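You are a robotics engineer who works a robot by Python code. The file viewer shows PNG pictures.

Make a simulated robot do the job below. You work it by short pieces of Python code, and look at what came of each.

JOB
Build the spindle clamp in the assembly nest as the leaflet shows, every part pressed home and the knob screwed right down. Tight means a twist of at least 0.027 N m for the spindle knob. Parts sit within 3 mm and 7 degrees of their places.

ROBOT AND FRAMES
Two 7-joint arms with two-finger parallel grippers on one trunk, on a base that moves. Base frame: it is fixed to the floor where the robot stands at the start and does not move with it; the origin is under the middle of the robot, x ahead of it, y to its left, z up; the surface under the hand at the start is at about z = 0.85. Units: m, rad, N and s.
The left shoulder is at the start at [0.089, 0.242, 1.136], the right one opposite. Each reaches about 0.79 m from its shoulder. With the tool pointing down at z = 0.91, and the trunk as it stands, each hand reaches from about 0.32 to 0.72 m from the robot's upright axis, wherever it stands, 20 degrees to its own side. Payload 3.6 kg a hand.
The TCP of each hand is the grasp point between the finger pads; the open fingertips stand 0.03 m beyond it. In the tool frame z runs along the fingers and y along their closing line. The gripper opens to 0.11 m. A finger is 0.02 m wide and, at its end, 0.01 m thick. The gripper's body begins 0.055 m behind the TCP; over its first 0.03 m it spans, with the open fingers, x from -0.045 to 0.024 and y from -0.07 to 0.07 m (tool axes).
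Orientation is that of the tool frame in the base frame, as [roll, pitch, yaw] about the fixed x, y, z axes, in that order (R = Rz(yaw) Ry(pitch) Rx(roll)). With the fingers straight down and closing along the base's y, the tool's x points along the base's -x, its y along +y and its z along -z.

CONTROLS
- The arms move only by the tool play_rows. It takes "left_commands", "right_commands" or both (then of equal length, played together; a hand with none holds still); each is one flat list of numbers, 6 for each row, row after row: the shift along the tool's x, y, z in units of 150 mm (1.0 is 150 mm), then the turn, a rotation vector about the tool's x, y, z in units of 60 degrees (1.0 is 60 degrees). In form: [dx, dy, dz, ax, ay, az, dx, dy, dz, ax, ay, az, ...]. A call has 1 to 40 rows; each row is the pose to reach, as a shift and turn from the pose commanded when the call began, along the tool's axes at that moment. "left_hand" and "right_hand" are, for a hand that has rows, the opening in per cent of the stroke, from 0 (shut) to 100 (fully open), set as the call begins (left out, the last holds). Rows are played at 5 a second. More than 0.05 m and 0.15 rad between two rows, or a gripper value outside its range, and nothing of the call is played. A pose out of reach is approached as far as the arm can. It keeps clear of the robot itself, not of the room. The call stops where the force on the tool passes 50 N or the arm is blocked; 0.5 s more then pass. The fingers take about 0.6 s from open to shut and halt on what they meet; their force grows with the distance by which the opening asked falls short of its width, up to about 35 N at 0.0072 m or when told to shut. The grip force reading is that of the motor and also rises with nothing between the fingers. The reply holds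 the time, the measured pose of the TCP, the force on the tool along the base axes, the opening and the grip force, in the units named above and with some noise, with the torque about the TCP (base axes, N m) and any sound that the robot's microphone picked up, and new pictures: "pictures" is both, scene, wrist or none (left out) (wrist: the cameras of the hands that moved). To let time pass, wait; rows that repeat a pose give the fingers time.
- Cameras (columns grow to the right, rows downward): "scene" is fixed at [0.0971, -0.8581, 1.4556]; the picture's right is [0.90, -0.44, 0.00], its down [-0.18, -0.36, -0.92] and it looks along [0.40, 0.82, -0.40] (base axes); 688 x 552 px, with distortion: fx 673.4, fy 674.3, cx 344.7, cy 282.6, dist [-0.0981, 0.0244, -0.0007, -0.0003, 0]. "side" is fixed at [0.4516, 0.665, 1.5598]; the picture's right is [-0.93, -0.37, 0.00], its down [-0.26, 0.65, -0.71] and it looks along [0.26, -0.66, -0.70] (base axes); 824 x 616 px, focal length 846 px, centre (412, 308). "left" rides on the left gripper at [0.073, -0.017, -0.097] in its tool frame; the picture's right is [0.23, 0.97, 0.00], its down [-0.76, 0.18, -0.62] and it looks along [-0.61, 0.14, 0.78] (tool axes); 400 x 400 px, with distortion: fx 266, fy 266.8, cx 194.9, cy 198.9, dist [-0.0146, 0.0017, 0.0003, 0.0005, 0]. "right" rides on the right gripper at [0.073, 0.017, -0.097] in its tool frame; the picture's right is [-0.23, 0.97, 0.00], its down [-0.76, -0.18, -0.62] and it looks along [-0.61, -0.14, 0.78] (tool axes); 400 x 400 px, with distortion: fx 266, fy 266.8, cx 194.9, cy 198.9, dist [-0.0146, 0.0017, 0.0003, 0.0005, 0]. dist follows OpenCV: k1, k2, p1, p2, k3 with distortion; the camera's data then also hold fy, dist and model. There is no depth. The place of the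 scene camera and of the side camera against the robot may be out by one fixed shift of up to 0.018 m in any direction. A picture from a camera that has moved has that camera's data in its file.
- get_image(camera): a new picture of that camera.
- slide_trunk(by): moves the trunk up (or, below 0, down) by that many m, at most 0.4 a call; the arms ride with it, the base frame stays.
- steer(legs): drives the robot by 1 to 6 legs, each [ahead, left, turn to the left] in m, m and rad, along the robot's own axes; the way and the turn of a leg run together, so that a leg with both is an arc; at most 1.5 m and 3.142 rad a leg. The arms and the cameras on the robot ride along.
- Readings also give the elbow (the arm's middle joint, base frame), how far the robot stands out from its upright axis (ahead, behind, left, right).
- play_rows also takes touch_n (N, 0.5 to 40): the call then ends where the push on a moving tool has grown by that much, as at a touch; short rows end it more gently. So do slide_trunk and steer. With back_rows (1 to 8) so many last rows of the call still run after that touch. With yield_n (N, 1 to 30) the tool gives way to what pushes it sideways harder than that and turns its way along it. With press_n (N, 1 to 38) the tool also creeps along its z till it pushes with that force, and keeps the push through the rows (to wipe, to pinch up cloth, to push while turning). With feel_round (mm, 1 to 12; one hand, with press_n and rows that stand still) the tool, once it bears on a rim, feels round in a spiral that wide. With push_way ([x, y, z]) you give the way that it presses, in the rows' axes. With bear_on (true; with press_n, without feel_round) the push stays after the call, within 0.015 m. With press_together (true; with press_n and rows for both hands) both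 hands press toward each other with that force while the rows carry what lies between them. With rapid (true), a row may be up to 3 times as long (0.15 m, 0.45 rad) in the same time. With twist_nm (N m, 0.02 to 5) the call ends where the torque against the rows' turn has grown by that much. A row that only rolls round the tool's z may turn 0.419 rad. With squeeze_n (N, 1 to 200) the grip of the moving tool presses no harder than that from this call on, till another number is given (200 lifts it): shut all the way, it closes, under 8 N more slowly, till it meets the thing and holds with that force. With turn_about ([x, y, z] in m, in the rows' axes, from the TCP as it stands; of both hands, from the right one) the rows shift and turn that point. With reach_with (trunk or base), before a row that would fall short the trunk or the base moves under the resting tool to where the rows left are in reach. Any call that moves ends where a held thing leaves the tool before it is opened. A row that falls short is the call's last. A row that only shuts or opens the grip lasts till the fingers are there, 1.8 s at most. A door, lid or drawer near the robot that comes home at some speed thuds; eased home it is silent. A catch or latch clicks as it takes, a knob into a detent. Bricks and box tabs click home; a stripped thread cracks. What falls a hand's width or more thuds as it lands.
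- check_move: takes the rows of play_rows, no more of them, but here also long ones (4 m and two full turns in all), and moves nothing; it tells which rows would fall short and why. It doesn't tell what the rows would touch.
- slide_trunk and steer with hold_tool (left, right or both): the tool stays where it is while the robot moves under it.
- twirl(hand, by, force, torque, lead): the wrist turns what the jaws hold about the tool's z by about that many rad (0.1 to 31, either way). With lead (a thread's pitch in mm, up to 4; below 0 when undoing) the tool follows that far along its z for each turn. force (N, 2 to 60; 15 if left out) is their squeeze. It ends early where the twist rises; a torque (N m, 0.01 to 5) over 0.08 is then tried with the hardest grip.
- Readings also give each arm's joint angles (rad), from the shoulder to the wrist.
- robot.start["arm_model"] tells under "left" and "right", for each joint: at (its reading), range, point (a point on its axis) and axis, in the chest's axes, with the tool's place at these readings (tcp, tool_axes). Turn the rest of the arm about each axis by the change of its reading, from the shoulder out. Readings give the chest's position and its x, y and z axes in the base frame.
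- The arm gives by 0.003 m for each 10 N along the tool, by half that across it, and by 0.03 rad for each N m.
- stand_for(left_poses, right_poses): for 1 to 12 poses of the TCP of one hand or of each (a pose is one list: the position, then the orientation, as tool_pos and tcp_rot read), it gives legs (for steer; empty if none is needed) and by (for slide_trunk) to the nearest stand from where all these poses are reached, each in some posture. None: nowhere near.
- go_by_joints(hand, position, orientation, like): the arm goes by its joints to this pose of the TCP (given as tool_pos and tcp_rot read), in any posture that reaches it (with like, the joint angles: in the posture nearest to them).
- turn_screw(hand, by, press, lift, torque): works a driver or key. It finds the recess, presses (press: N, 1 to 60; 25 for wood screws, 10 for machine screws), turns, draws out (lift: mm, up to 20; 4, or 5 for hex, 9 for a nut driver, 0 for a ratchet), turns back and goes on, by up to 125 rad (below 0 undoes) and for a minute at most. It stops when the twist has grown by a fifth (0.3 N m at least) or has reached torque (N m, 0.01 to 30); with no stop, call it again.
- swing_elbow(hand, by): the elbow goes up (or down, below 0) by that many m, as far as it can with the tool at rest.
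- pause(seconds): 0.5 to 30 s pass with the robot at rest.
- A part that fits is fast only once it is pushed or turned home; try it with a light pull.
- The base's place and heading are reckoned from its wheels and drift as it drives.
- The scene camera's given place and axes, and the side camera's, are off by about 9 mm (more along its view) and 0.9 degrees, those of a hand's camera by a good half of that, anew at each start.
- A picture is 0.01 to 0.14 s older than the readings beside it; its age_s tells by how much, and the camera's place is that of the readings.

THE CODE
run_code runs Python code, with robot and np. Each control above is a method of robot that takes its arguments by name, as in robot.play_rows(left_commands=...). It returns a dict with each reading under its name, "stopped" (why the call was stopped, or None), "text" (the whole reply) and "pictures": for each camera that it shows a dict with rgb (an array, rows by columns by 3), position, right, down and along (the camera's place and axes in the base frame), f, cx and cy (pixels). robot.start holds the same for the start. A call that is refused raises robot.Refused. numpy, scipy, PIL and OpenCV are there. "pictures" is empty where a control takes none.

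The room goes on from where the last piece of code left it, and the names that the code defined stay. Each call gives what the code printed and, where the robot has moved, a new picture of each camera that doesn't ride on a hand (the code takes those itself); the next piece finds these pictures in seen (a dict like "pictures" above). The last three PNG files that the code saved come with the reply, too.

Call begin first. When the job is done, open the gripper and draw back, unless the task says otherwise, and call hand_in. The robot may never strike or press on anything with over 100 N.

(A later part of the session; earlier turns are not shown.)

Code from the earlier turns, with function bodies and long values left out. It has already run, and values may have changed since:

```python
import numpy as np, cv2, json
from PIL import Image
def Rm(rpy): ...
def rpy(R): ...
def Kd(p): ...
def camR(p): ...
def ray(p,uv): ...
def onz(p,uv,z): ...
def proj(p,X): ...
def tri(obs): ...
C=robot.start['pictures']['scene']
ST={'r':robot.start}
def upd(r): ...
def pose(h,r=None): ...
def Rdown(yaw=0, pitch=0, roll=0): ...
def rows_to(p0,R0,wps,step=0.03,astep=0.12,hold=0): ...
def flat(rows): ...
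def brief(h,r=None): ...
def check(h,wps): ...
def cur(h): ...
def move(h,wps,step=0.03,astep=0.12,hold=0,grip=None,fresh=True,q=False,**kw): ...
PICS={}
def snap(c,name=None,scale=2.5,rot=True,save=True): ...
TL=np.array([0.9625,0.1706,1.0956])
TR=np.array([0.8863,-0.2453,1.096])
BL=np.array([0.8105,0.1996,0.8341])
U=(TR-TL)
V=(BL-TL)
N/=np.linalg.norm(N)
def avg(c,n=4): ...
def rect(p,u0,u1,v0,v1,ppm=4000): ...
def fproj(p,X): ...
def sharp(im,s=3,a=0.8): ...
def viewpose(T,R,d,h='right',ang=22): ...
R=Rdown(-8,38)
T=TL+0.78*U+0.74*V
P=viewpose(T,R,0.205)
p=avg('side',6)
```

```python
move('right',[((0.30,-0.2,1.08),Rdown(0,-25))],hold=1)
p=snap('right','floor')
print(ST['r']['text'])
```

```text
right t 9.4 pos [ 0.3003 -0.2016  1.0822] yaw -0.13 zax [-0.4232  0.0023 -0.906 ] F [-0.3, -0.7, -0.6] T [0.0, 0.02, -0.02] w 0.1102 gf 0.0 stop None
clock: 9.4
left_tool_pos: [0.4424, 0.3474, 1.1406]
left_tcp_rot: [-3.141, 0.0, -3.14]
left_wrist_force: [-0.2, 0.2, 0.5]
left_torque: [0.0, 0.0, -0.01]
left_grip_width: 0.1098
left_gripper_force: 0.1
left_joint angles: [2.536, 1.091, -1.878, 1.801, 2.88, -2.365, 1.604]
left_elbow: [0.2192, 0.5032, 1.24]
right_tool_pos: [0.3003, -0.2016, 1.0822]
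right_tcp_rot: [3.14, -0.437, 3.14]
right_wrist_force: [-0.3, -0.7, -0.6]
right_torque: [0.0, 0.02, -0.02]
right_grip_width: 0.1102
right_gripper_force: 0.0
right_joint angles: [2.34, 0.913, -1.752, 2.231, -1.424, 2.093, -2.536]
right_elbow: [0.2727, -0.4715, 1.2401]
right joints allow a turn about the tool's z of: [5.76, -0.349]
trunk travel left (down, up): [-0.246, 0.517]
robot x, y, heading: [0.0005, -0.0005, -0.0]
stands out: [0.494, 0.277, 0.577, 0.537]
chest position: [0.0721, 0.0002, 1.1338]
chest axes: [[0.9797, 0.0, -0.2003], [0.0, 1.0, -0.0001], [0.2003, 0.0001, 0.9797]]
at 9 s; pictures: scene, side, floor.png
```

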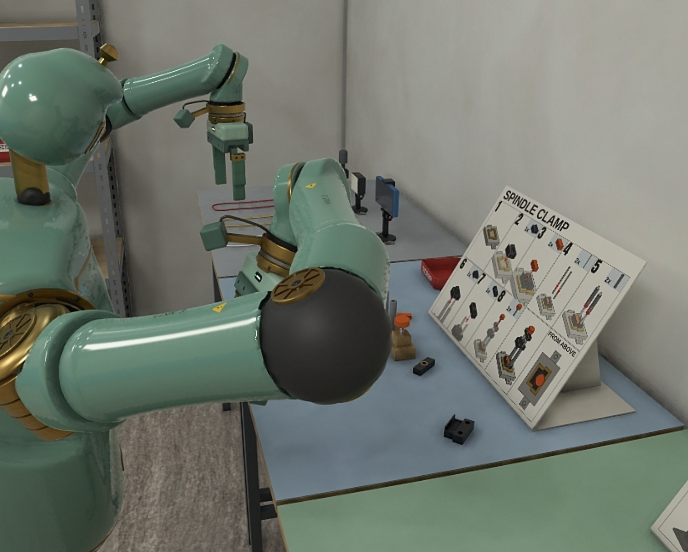

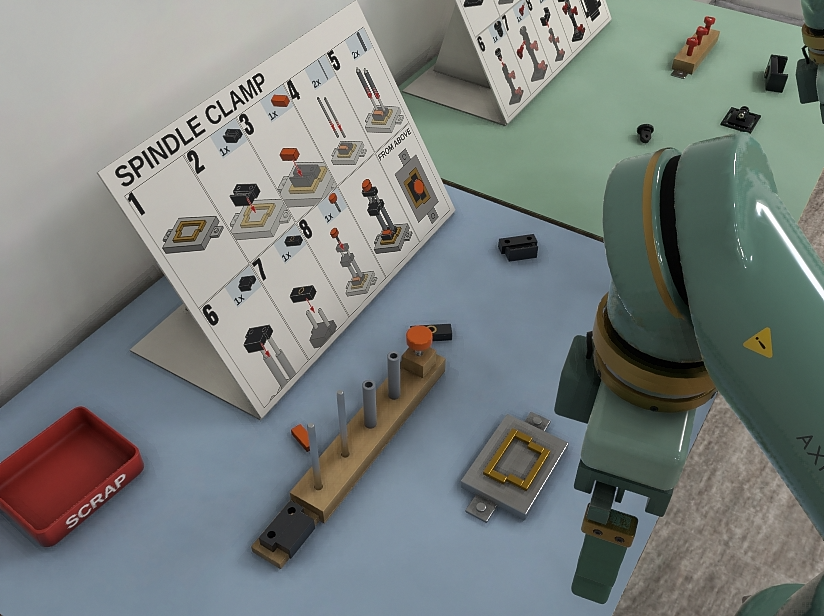

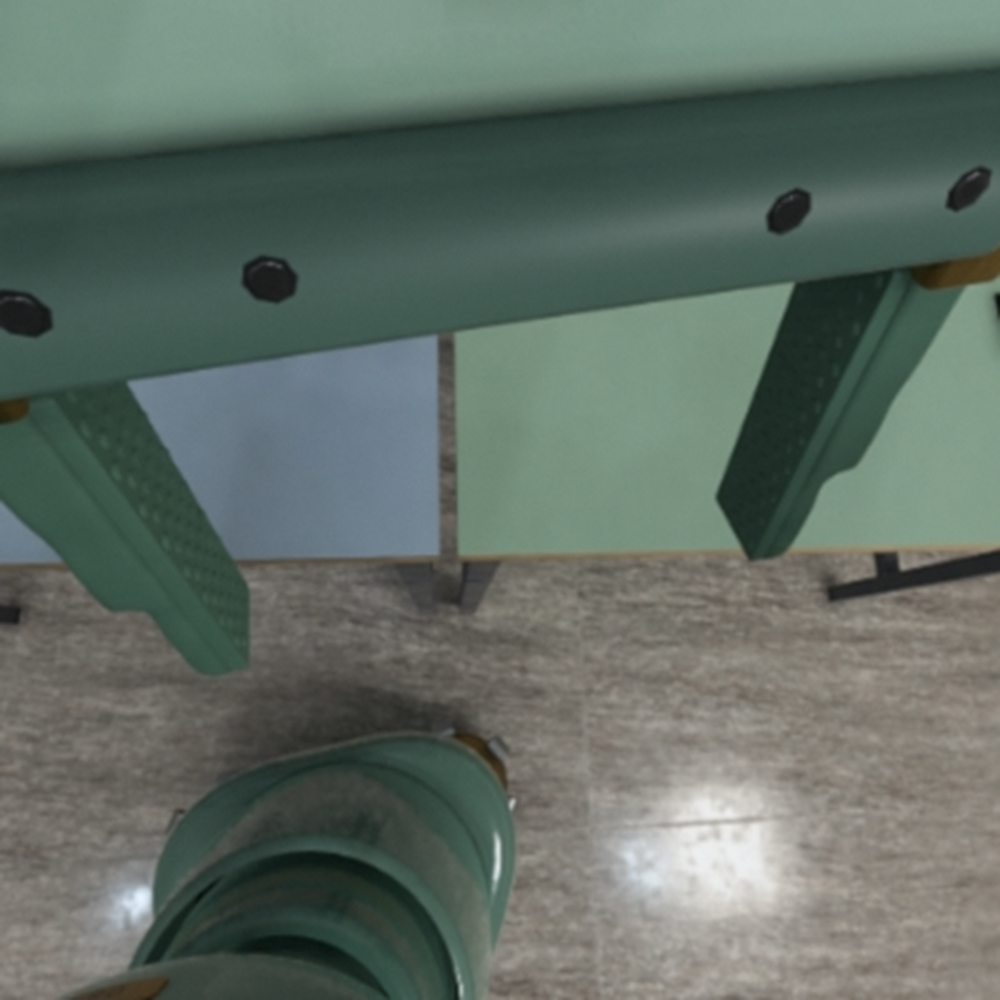

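```python
def px(x,y,scale=2.5): # from the rotated, enlarged picture to raw pixel
    return (399-((x+0.5)/scale-0.5),399-((y+0.5)/scale-0.5))
p=PICS['floor']
print('leg foot',onz(p,px(428,607),0),onz(p,px(468,612),0))
for z in(0.05,0.15,0.25): print(z,'base front',onz(p,px(400,733),z),onz(p,px(300,750),z),'wheel',onz(p,px(498,738),z))
print('edge',onz(p,px(440,555),0.845),onz(p,px(100,560),0.845))
```

```text
leg foot [ 0.3862 -0.1725  0.    ] [ 0.3633 -0.2404  0.    ]
0.05 base front [ 0.191  -0.0921  0.05  ] [0.1997 0.0669 0.05  ] wheel [ 0.1487 -0.2465  0.05  ]
0.15 base front [ 0.1983 -0.1001  0.15  ] [0.2062 0.045  0.15  ] wheel [ 0.1596 -0.2412  0.15  ]
0.25 base front [ 0.2056 -0.1082  0.25  ] [0.2128 0.0232 0.25  ] wheel [ 0.1706 -0.2358  0.25  ]
edge [ 0.3337 -0.1924  0.845 ] [ 0.3648 -0.0212  0.845 ]
at 9 s; pictures: none, as the robot has not moved
```

```python
move('right',[((0.40,-0.2,1.12),Rdown(0,0))],hold=1)
r=upd(robot.steer(legs=[[0.08,0.10,0]]))
print(r['text'])
for h,P in [('left',(0.75,0.22,0.87)),('left',(0.715,0.317,0.87)),('left',(0.675,0.08,0.9)),('left',(0.536,0.16,0.87)),('right',(0.63,-0.17,0.87)),('right',(0.68,0.015,0.87)),('right',(0.536,0.16,0.87)),('right',(0.75,0.22,0.87))]:
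    print(h,P,check(h,[(P,Rdown(-10))]))
```

```text
right t 11.2 pos [ 0.4002 -0.1983  1.1183] yaw 0.09 zax [-0.004  -0.0006 -1.    ] F [-1.0, 0.0, -0.4] T [-0.03, -0.03, 0.02] w 0.1102 gf 0.1 stop None
clock: 13.1
left_tool_pos: [0.5216, 0.4473, 1.1426]
left_tcp_rot: [-3.141, -0.001, -3.138]
left_wrist_force: [0.3, -0.1, -0.2]
left_torque: [-0.01, 0.02, 0.0]
left_grip_width: 0.1098
left_gripper_force: 0.0
left_joint angles: [2.512, 1.094, -1.873, 1.806, 2.855, -2.346, 1.592]
left_elbow: [0.2972, 0.606, 1.2402]
right_tool_pos: [0.4792, -0.0983, 1.1184]
right_tcp_rot: [-3.141, -0.005, -3.138]
right_wrist_force: [0.0, -0.6, 0.4]
right_torque: [0.01, 0.02, 0.03]
right_grip_width: 0.1102
right_gripper_force: 0.0
right_joint angles: [2.429, 0.85, -1.754, 2.065, -1.712, 2.028, -2.621]
right_elbow: [0.3499, -0.355, 1.2685]
trunk travel left (down, up): [-0.252, 0.511]
robot x, y, heading: [0.0789, 0.1023, 0.008]
stands out: [0.495, 0.328, 0.578, 0.523]
chest position: [0.1502, 0.1008, 1.1375]
chest axes: [[0.9809, 0.0024, -0.1946], [-0.0026, 1.0, -0.0005], [0.1946, 0.0009, 0.9809]]
left (0.75, 0.22, 0.87) every row is in reach
left (0.715, 0.317, 0.87) every row is in reach
left (0.675, 0.08, 0.9) every row is in reach
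left (0.536, 0.16, 0.87) every row is in reach
right (0.63, -0.17, 0.87) every row is in reach
right (0.68, 0.015, 0.87) every row is in reach
right (0.536, 0.16, 0.87) every row is in reach
right (0.75, 0.22, 0.87) right hand would fall short: row 4, 5 (row 4: joint 2 at its end (1 is at the shoulder); short by 0.003 m and 0.0 rad; no clear posture reaches the last pose from here; it does with the base 0.1 m ahead and 0.0 to the left and the trunk moved by -0.15; with reach_with the robot looks for a place from which the rows are in reach)
at 13 s; pictures: scene, side
```

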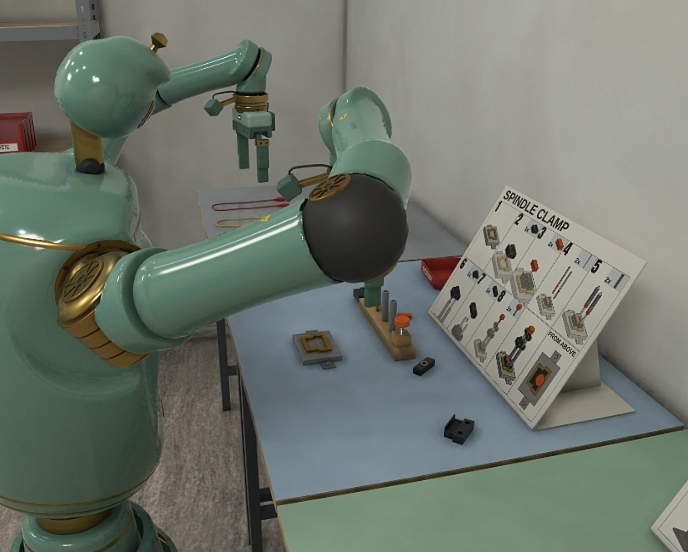

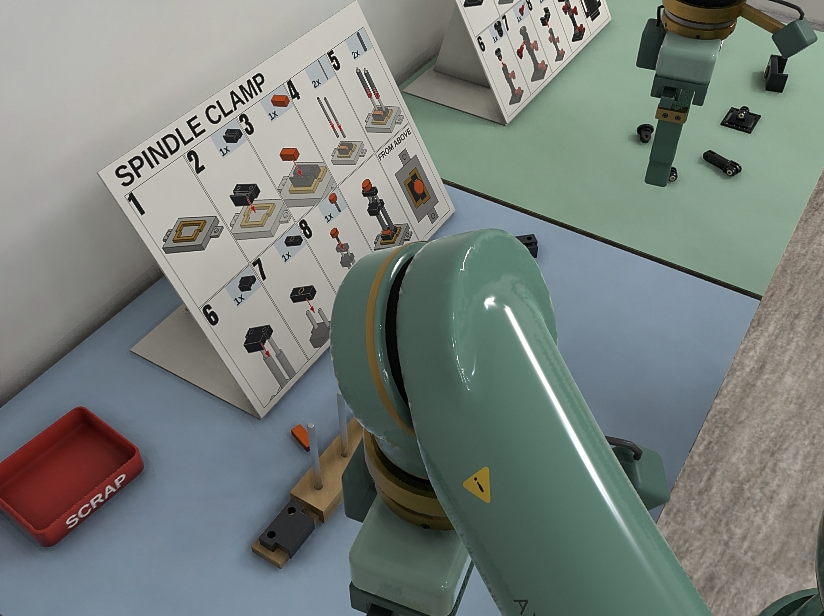

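```python
def shot(h,name,n=3):
    upd(robot.pause(seconds=0.5))
    p=avg(h,n);p['tool']=pose(h);p['hand']=h;p['w']=ST['r'][h+'_grip_width'];PICS[name]=p;return p
def crop(p,X=None,half=50,scale=8,uv=None,sh=0.7,gamma=1.0,grid=True):
    c=proj(p,X)[0] if uv is None else np.array(uv,float)
    x0,y0=int(round(c[0]))-half,int(round(c[1]))-half
    M=np.array([[scale,0,-x0*scale+ (scale-1)/2],[0,scale,-y0*scale+(scale-1)/2]],float)
    im=cv2.warpAffine(p['rgb'],M,(2*half*scale,2*half*scale),flags=cv2.INTER_CUBIC)
    im=sharp(im,scale*1.0,sh)
    im=(255*(im/255.)**gamma).astype(np.uint8).copy()
    if grid:
        for g in range((x0//10+1)*10,x0+2*half,10):
            x=int((g-x0)*scale+(scale-1)/2);cv2.line(im,(x,0),(x,8),(255,255,0),1);cv2.putText(im,str(g),(x-12,20),0,0.38,(255,255,0),1)
        for g in range((y0//10+1)*10,y0+2*half,10):
            y=int((g-y0)*scale+(scale-1)/2);cv2.line(im,(0,y),(8,y),(255,255,0),1);cv2.putText(im,str(g),(10,y+4),0,0.38,(255,255,0),1)
    return im,(x0,y0,scale)
def save(name,ims,cols=2):
    if not isinstance(ims,list): ims=[ims]
    H=max(i.shape[0] for i in ims);W=max(i.shape[1] for i in ims);cols=min(cols,len(ims))
    rows=-(-len(ims)//cols);o=np.zeros((rows*H,cols*W,3),np.uint8)
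    for k,i in enumerate(ims): o[k//cols*H:k//cols*H+i.shape[0],k%cols*W:k%cols*W+i.shape[1]]=i
    Image.fromarray(o).save(name+'.png')
B0=np.array([0.635,-0.165,0.855])
ims=[]
for k,(yaw,pit) in enumerate([(0,0),(-60,0),(40,0),(0,-20)]):
    R=Rdown(yaw,pit);P=viewpose(B0,R,0.18,ang=23)
    print(P,check('right',[(P,R)]))
```

```text
[ 0.6377 -0.1676  0.9237] every row is in reach
[ 0.6341 -0.1686  0.9237] every row is in reach
[ 0.6387 -0.1653  0.9237] right hand would fall short: row 2, 3 (row 2: joint 7 at its end (1 is at the shoulder); short by 0.047 m and 0.14 rad; another posture of the arm reaches the last pose; with reach_with the robot looks for a place from which the rows are in reach)
[ 0.661  -0.1676  0.9186] right hand would fall short: row 3 (row 3: joint 7 at its end (1 is at the shoulder); short by 0.094 m and 0.105 rad; another posture of the arm reaches the last pose; with reach_with the robot looks for a place from which the rows are in reach)
at 13 s; pictures: scene, side
```

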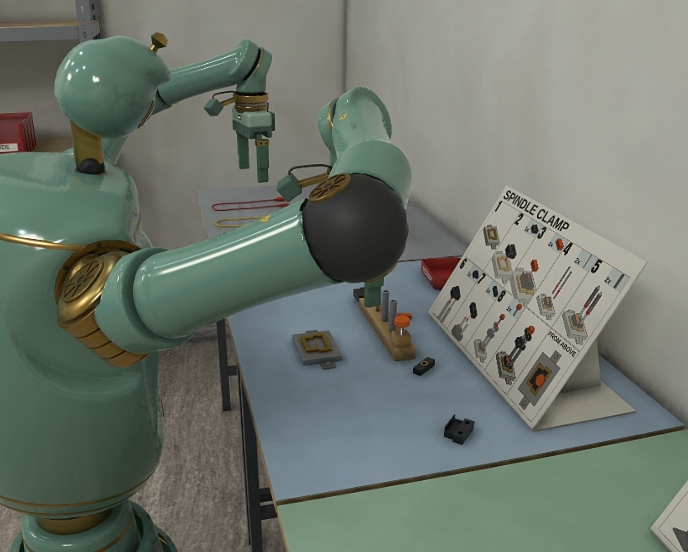

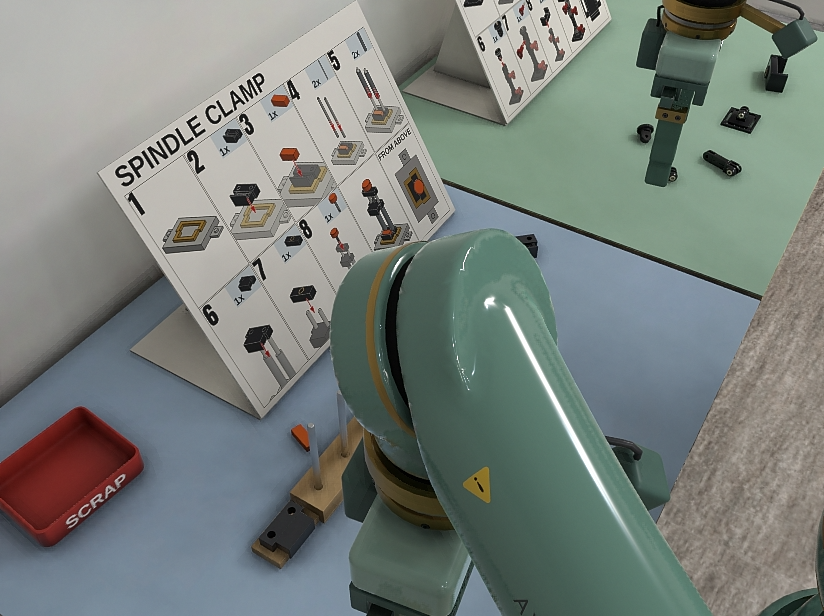

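```python
ims=[]
for k,(yaw,pit) in enumerate([(-10,0),(-70,0),(-130,0)]):
    R=Rdown(yaw,pit);P=viewpose(B0,R,0.18,ang=23)
    t=check('right',[(P,R)]);print(t)
    if 'every' not in t: continue
    move('right',(P,R),hold=1)
    p=shot('right',f'rb{k}');ims.append(crop(p,B0,60,6,gamma=0.6)[0])
save('rb',ims)
```

```text
every row is in reach
right t 16.1 pos [ 0.6356 -0.1666  0.9245] yaw -10.06 zax [-0.0019  0.0009 -1.    ] F [0.1, -1.3, 0.1] T [0.02, 0.0, 0.0] w 0.1102 gf 0.0 stop None
every row is in reach
right t 19.7 pos [ 0.6354 -0.1703  0.9231] yaw -70.05 zax [ 0.0012  0.0015 -1.    ] F [-0.1, 0.0, -0.2] T [0.01, 0.02, -0.01] w 0.1102 gf 0.1 stop None
every row is in reach
right t 22.4 pos [ 0.6306 -0.1657  0.9253] yaw -130.15 zax [ 0.0008 -0.0046 -1.    ] F [1.1, 1.0, -0.5] T [0.01, 0.0, 0.01] w 0.1102 gf 0.0 stop None
at 23 s; pictures: scene, side, rb.png
```

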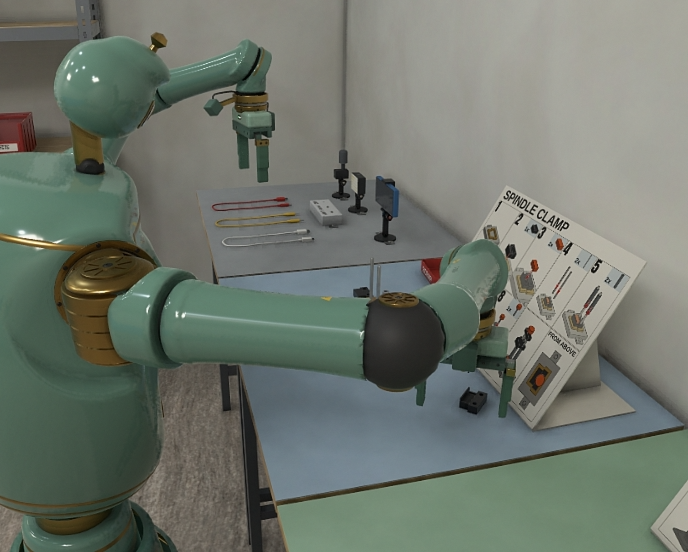

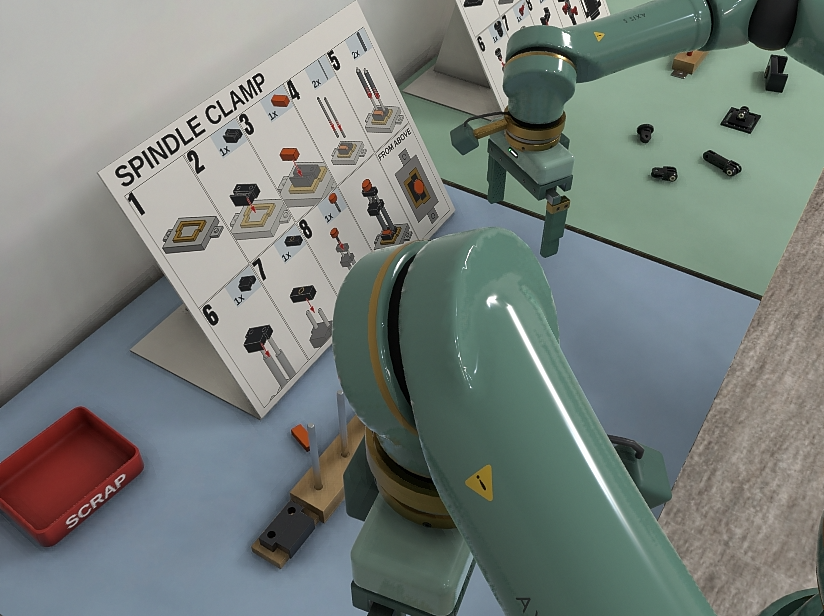

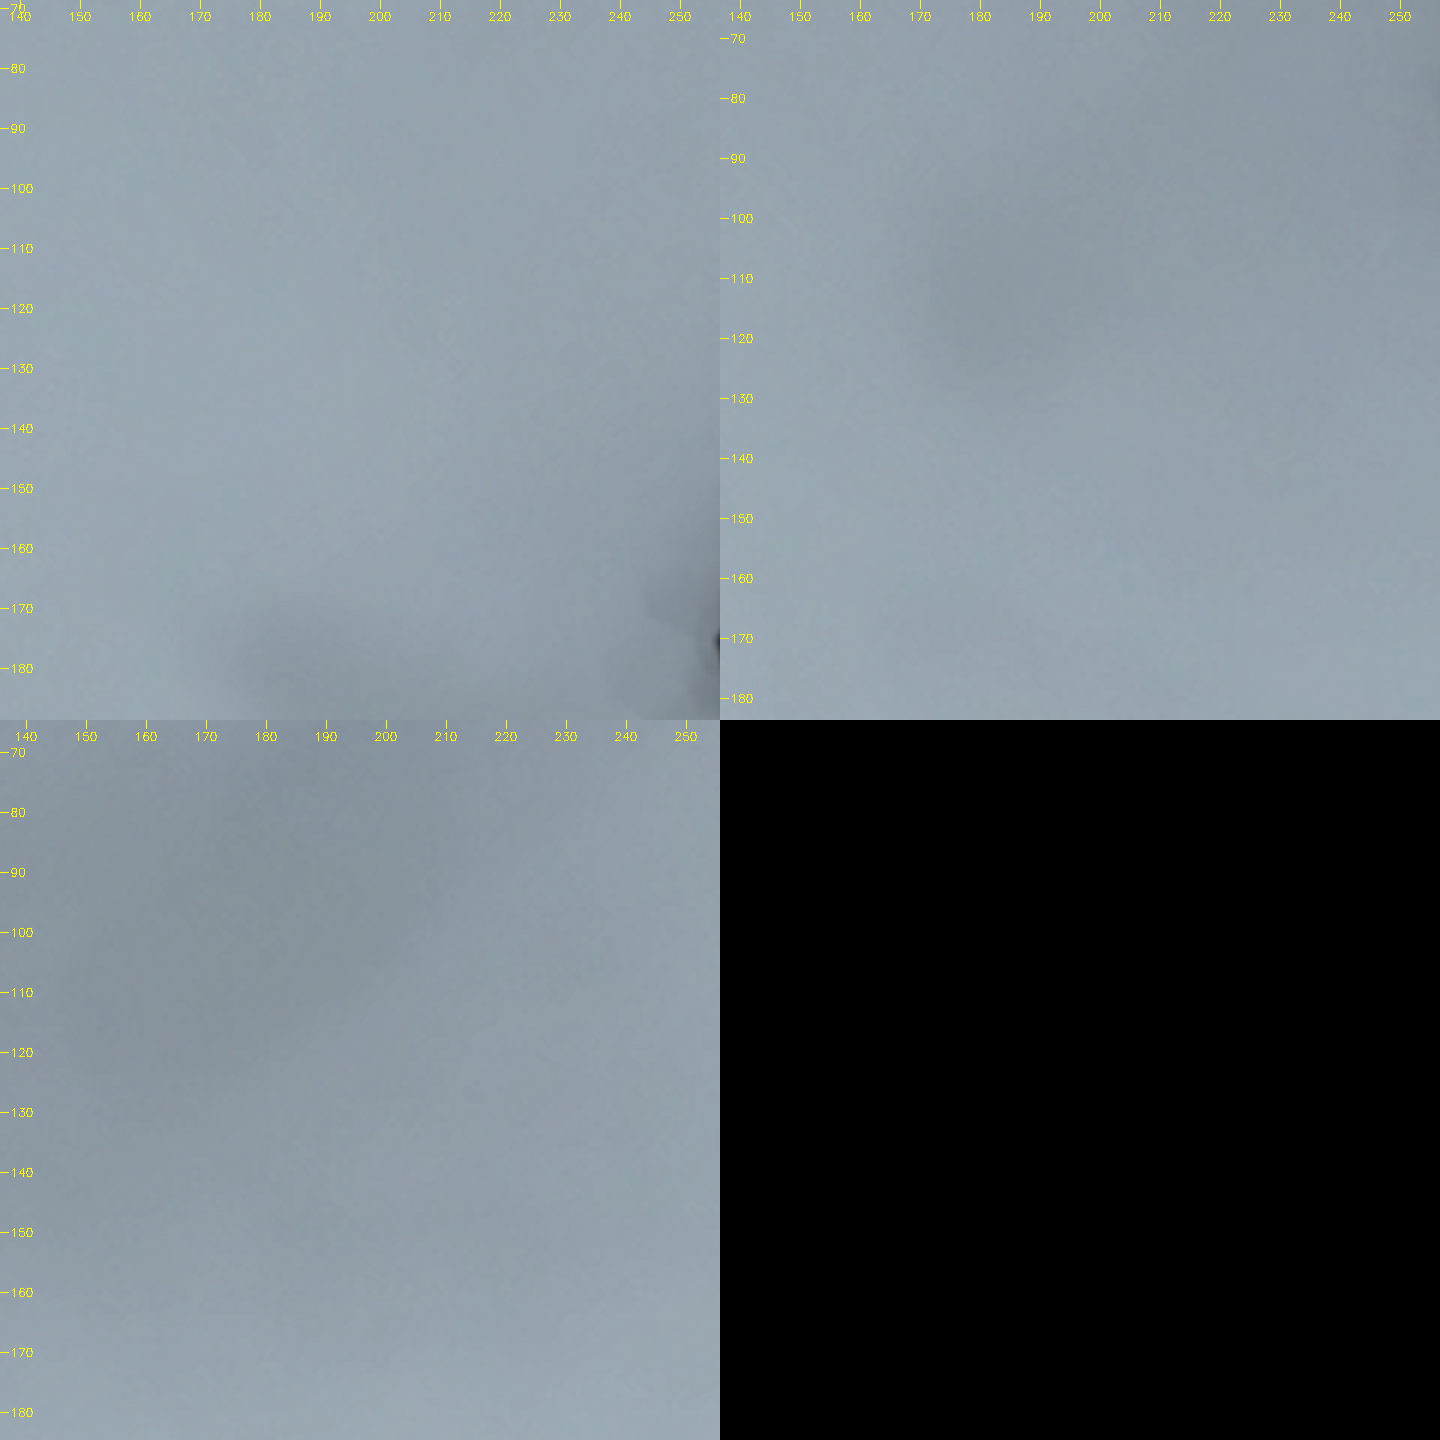

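```python
ims=[cv2.resize(PICS[f'rb{k}']['rgb'],(700,700),interpolation=cv2.INTER_CUBIC) for k in range(3)]
save('rb',ims)
print(onz(C,(473,401),0.84),onz(C,(459,428),0.84))
print(ST['r']['text'])
sc=seen['scene']
save('sc',[crop(sc,uv=(465,410),half=70,scale=5)[0],crop(C,uv=(465,410),half=70,scale=5)[0]])
```

```text
[ 0.6903 -0.1196  0.84  ] [ 0.6272 -0.1709  0.84  ]
clock: 22.9
left_tool_pos: [0.5205, 0.4486, 1.1423]
left_tcp_rot: [-3.141, 0.0, -3.138]
left_wrist_force: [0.2, 0.3, -0.3]
left_mean force: [-0.58, 0.13, -0.38]
left_torque: [0.0, 0.01, 0.0]
left_grip_width: 0.1098
left_gripper_force: 0.1
left_joint angles: [2.512, 1.094, -1.873, 1.806, 2.857, -2.346, 1.592]
left_elbow: [0.2972, 0.606, 1.2402]
right_tool_pos: [0.6306, -0.1659, 0.9251]
right_tcp_rot: [3.139, 0.002, 0.874]
right_wrist_force: [-0.5, 0.3, -0.3]
right_mean force: [-0.13, 0.04, 0.01]
right_torque: [-0.04, 0.01, -0.03]
right_grip_width: 0.1102
right_gripper_force: 0.1
right_joint angles: [1.827, 0.806, -1.726, 1.588, -2.077, 1.758, -0.637]
right_elbow: [0.4055, -0.3475, 1.1441]
trunk travel left (down, up): [-0.252, 0.511]
robot x, y, heading: [0.0787, 0.1021, 0.008]
stands out: [0.638, 0.328, 0.577, 0.517]
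chest position: [0.1504, 0.1008, 1.1393]
chest axes: [[0.9809, 0.0024, -0.1943], [-0.0025, 1.0, 0.0], [0.1943, 0.0005, 0.9809]]
at 23 s; pictures: rb.png, sc.png
```

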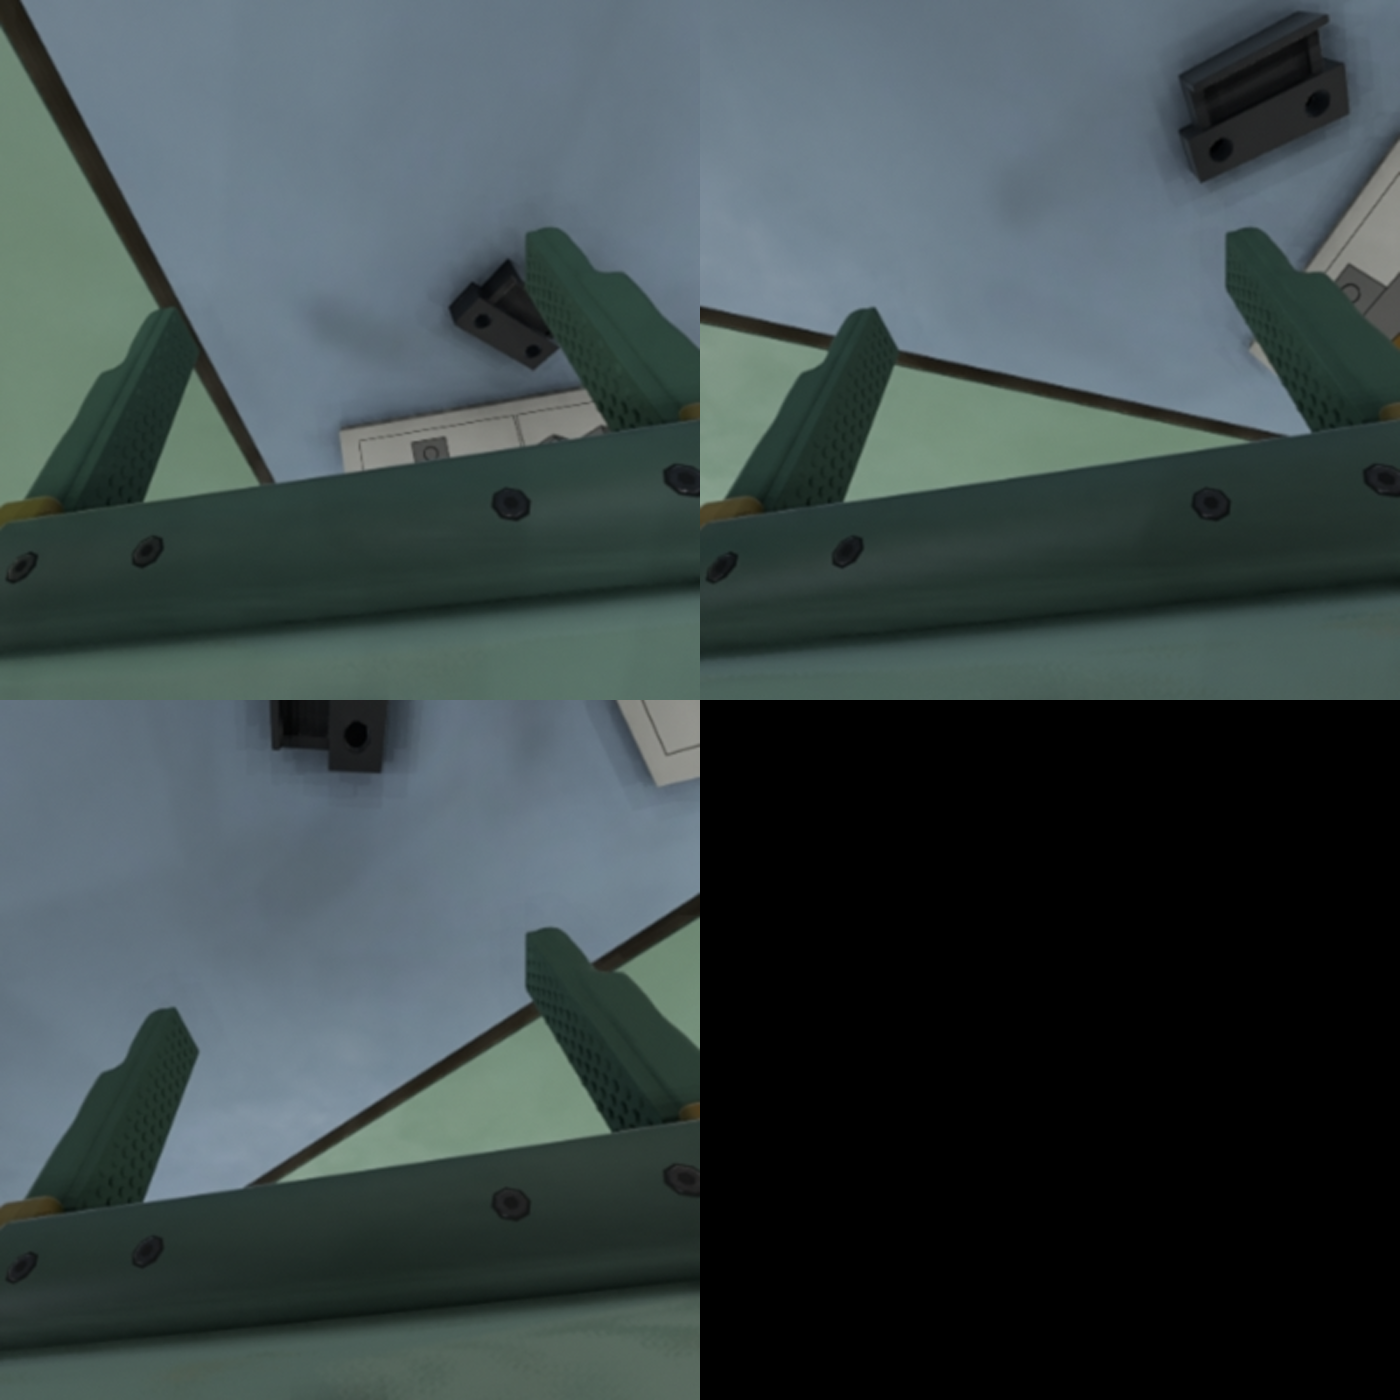

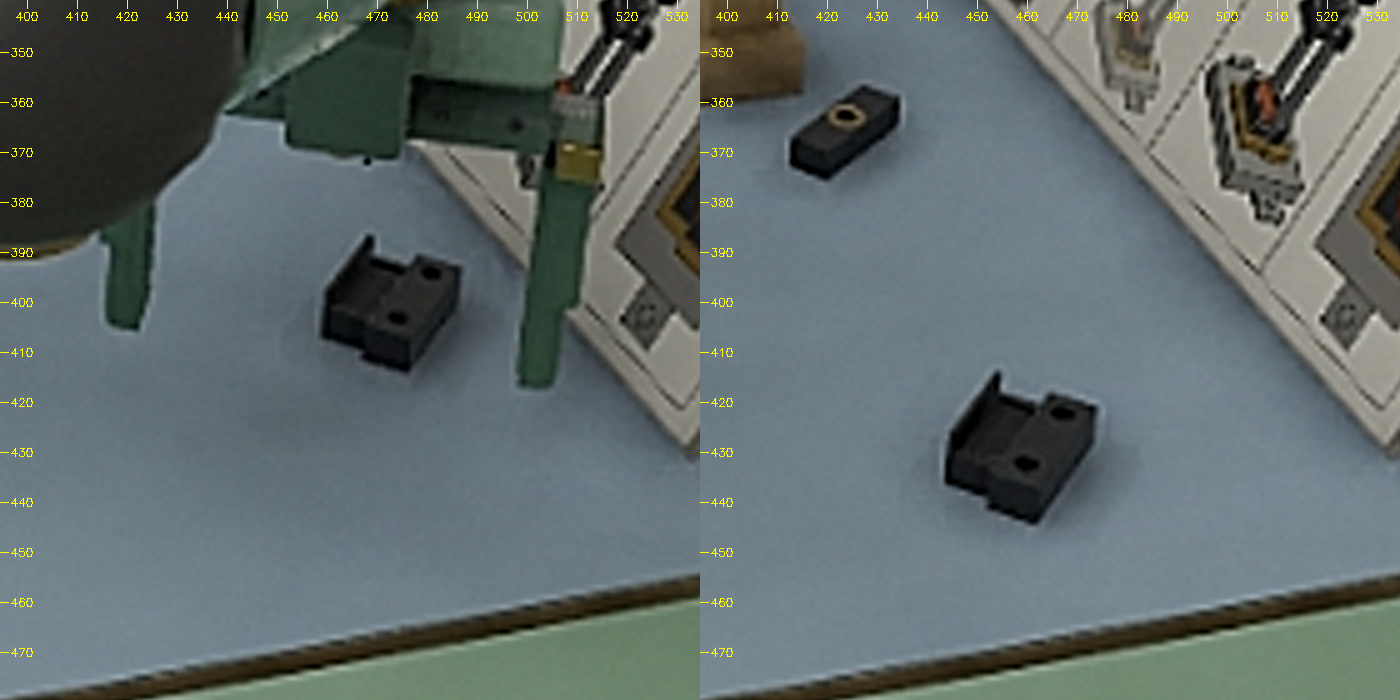

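```python
N0=np.array([0.54,0.163,0.862])
move('right',((0.58,-0.1,1.0),Rdown(-130)))
ims=[]
for k,(yaw,pit,d) in enumerate([(-160,0,0.17),(-100,0,0.17),(-45,0,0.17),(0,0,0.17),(-10,-18,0.17),(-10,20,0.17)]):
    R=Rdown(yaw,pit);P=viewpose(N0,R,d,ang=22)
    wp=[(P,R)] if k else [(P+[0,0,0.06],R),(P,R)]
    t=check('right',wp);print(P,t)
    if 'every' not in t: continue
    move('right',wp,hold=1)
    p=shot('right',f'rn{k}');ims.append(cv2.resize(p['rgb'][:280],(800,560),interpolation=cv2.INTER_CUBIC))
save('rn',ims)
```

```text
right t 24.2 pos [ 0.5784 -0.1006  0.9995] yaw -129.92 zax [ 0.0022 -0.0045 -1.    ] F [0.6, 0.0, -0.7] T [0.01, -0.04, 0.02] w 0.1102 gf 0.0 stop None
[0.5301 0.163  0.9226] every row is in reach
right t 26.9 pos [0.5324 0.1635 0.9248] yaw -160.12 zax [-0.0035  0.0068 -1.    ] F [-0.6, 0.1, -0.1] T [-0.02, -0.04, -0.01] w 0.1102 gf 0.0 stop None
[0.535  0.1544 0.9226] every row is in reach
right t 29.5 pos [0.5355 0.155  0.9204] yaw -100.02 zax [-0.0008 -0.0009 -1.    ] F [0.1, -0.2, 0.7] T [-0.03, 0.0, 0.01] w 0.1102 gf 0.0 stop None
[0.5442 0.154  0.9226] every row is in reach
right t 32.4 pos [0.5442 0.1543 0.9232] yaw -45.01 zax [ 0.0025  0.0011 -1.    ] F [0.3, 0.4, 0.0] T [0.01, -0.02, 0.0] w 0.1102 gf 0.1 stop None
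[0.5493 0.1596 0.9226] every row is in reach
right t 34.7 pos [0.5481 0.1599 0.9229] yaw 0.03 zax [-0.001   0.0026 -1.    ] F [-0.3, 0.7, -0.2] T [0.0, -0.02, 0.01] w 0.1102 gf 0.1 stop None
[0.5666 0.1549 0.9168] every row is in reach
right t 36.4 pos [0.5673 0.1554 0.9162] yaw -9.76 zax [-0.3054  0.052  -0.9508] F [-1.1, -0.5, 0.1] T [-0.01, -0.01, -0.02] w 0.1102 gf 0.1 stop None
[0.5276 0.1617 0.9222] every row is in reach
right t 38.6 pos [0.5279 0.161  0.9214] yaw -10.19 zax [ 0.3379 -0.0639 -0.939 ] F [0.2, -0.1, 0.2] T [-0.01, -0.03, -0.04] w 0.1102 gf 0.1 stop None
at 39 s; pictures: scene, side, rn.png
```

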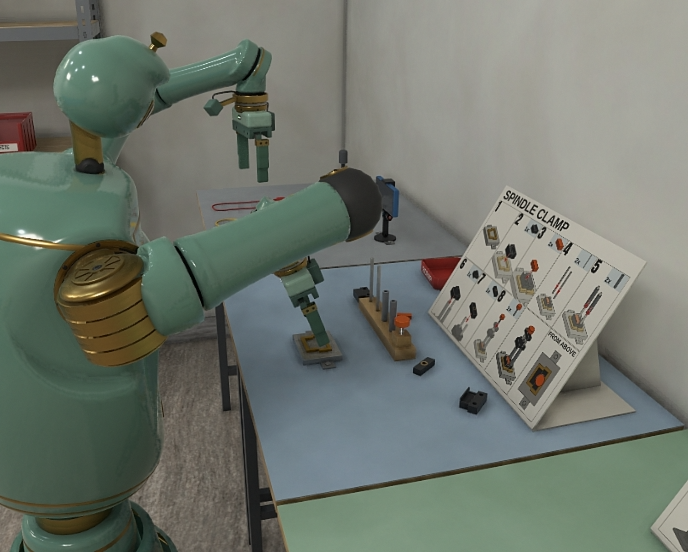

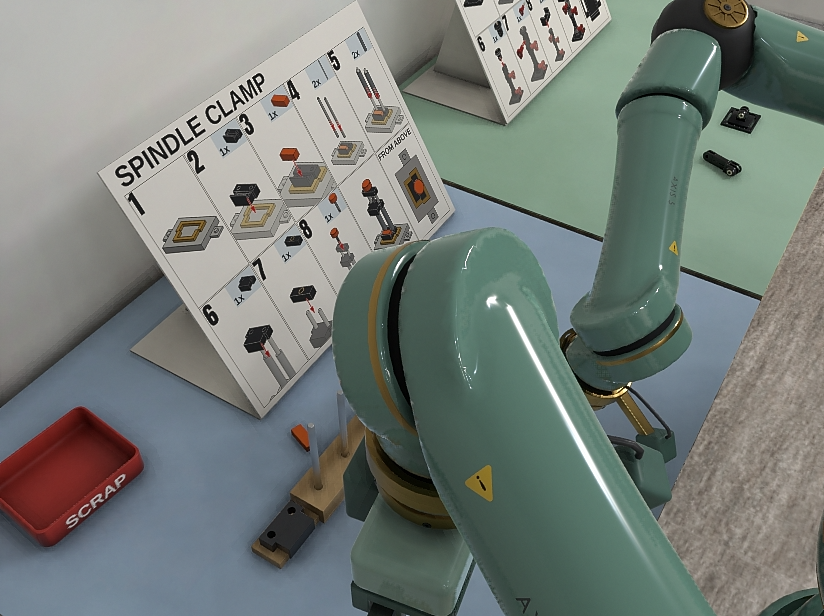

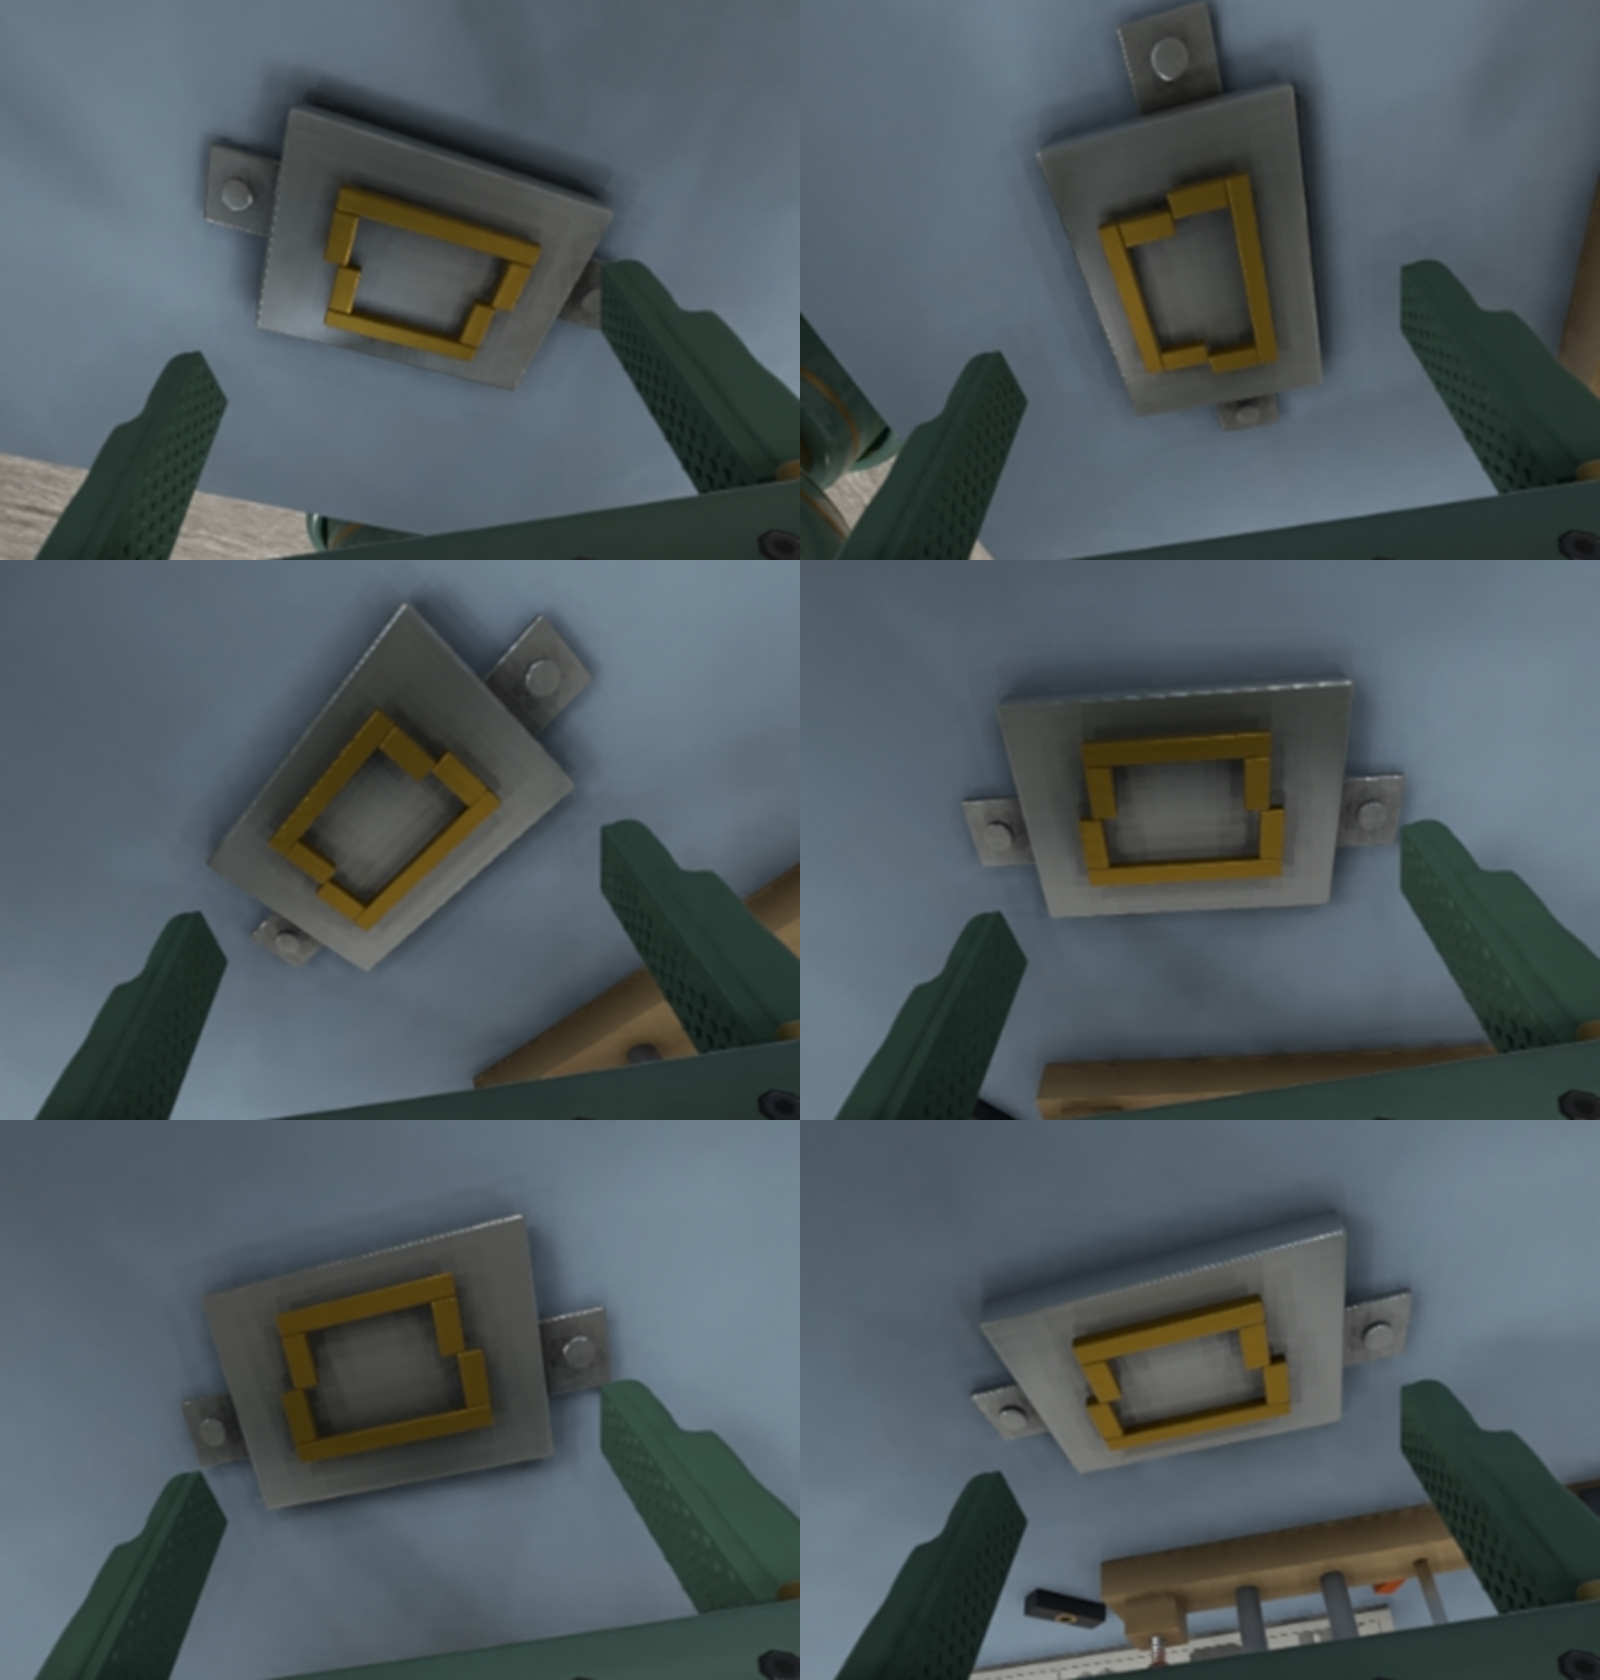

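```python
move('right',[((0.53,0.12,1.03),Rdown(-10,0)),((0.52,-0.15,1.08),Rdown(-10,0))])
for k,(yaw,pit,d) in enumerate([(-10,0,0.17),(-70,0,0.17),(-130,0,0.17),(45,0,0.17),(100,0,0.17),(150,0,0.17),(-10,-18,0.17),(-10,20,0.17)]):
    R=Rdown(yaw,pit);P=viewpose(N0,R,d,'left',ang=22)
    wp=[(P+[0,0,0.1],Rdown(yaw/2)),(P,R)]
    print(yaw,pit,check('left',wp))
```

```text
right t 42.3 pos [ 0.5204 -0.1531  1.081 ] yaw -9.60 zax [ 0.0049  0.0048 -1.    ] F [-0.1, -0.2, 0.6] T [0.01, -0.02, 0.01] w 0.1102 gf 0.0 stop None
-10 0 every row is in reach
-70 0 every row is in reach
-130 0 every row is in reach
45 0 every row is in reach
100 0 every row is in reach
150 0 left hand would fall short: row 7, 8 (row 7: joint 3, 5, 7 at its end (1 is at the shoulder); short by 0.026 m and 0.367 rad; another posture of the arm reaches the last pose; with reach_with the robot looks for a place from which the rows are in reach)
-10 -18 every row is in reach
-10 20 every row is in reach
at 42 s; pictures: scene, side
```

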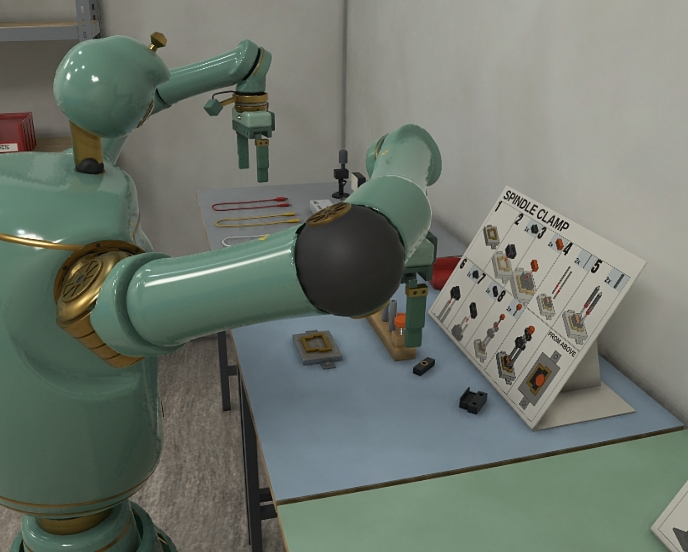

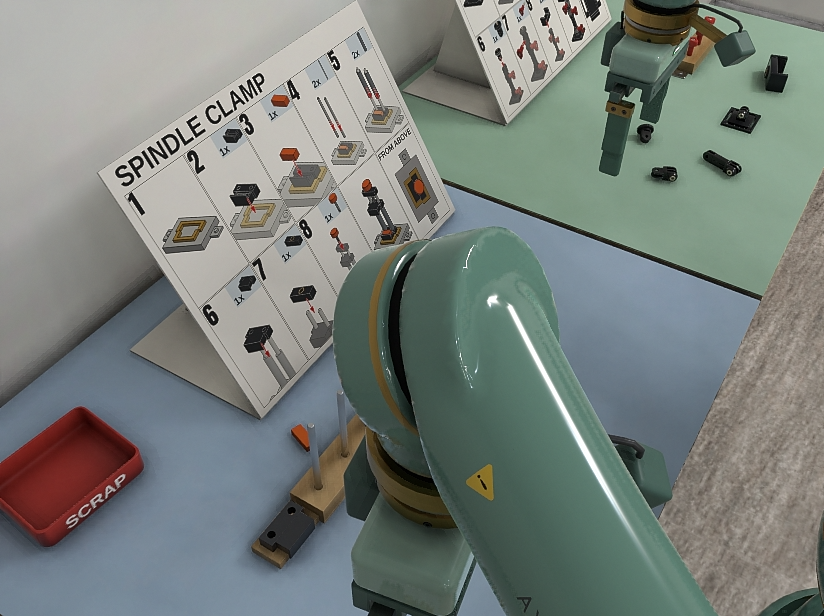

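```python
ims=[]
for k,(yaw,pit,d) in enumerate([(60,0,0.17),(-10,0,0.17),(-10,-18,0.17),(-10,20,0.17),(-70,0,0.17),(-130,0,0.17)]):
    R=Rdown(yaw,pit);P=viewpose(N0,R,d,'left',ang=22)
    wp=[(P,R)] if k else [(P+[0,0,0.1],R),(P,R)]
    t=check('left',wp);print(P,t)
    if 'every' not in t: continue
    move('left',wp,hold=1)
    p=shot('left',f'ln{k}');ims.append(cv2.resize(p['rgb'][:280],(800,560),interpolation=cv2.INTER_CUBIC))
    print(ST['r']['left_joint angles'],ST['r']['left_elbow'])
save('ln',ims)
```

```text
[0.5417 0.1728 0.9226] every row is in reach
left t 46.0 pos [0.5404 0.1704 0.9234] yaw 60.08 zax [ 0.0024  0.0009 -1.    ] F [-0.3, 0.0, 0.6] T [0.02, 0.03, 0.01] w 0.1098 gf 0.0 stop None
[2.117, 0.342, -2.07, 1.84, 2.192, -1.34, 2.784] [0.4552, 0.4233, 1.2311]
[0.5498 0.1647 0.9226] every row is in reach
left t 49.2 pos [0.5525 0.1664 0.9208] yaw -10.06 zax [-0.0048  0.0015 -1.    ] F [-0.1, 0.0, -0.6] T [-0.02, -0.03, -0.04] w 0.1098 gf 0.1 stop None
[1.936, 0.382, -1.859, 1.778, 2.154, -1.578, 1.648] [0.4659, 0.4317, 1.1804]
[0.5678 0.1616 0.9168] every row is in reach
left t 50.8 pos [0.5669 0.1618 0.9179] yaw -10.06 zax [-0.3014  0.0474 -0.9523] F [-0.5, -0.2, -1.4] T [0.0, -0.01, -0.01] w 0.1098 gf 0.1 stop None
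[1.888, 0.246, -1.878, 1.408, 2.56, -1.813, 1.475] [0.4732, 0.3923, 1.1683]
[0.5288 0.1684 0.9222] every row is in reach
left t 53.2 pos [0.5289 0.1685 0.922 ] yaw -10.16 zax [ 0.3316 -0.0562 -0.9417] F [-0.6, -0.3, -0.1] T [0.02, 0.01, 0.01] w 0.1098 gf 0.0 stop None
[1.983, 0.452, -1.925, 2.133, 1.667, -1.466, 2.002] [0.4562, 0.4535, 1.1901]
[0.5464 0.1554 0.9226] every row is in reach
left t 56.3 pos [0.5457 0.1557 0.9237] yaw -69.82 zax [ 0.0011  0.0015 -1.    ] F [0.1, 0.0, 0.0] T [0.01, -0.03, -0.02] w 0.1098 gf 0.0 stop None
[1.885, 0.365, -1.789, 1.782, 2.14, -1.649, 0.674] [0.467, 0.4285, 1.1672]
[0.5366 0.1537 0.9226] every row is in reach
left t 58.9 pos [0.5364 0.1528 0.9224] yaw -130.32 zax [ 0.0007 -0.0032 -1.    ] F [-0.1, 0.3, 0.2] T [-0.03, 0.01, -0.01] w 0.1098 gf 0.1 stop None
[1.747, 0.389, -1.618, 1.822, 2.119, -1.84, -0.258] [0.4663, 0.4326, 1.1272]
at 59 s; pictures: scene, side, ln.png
```

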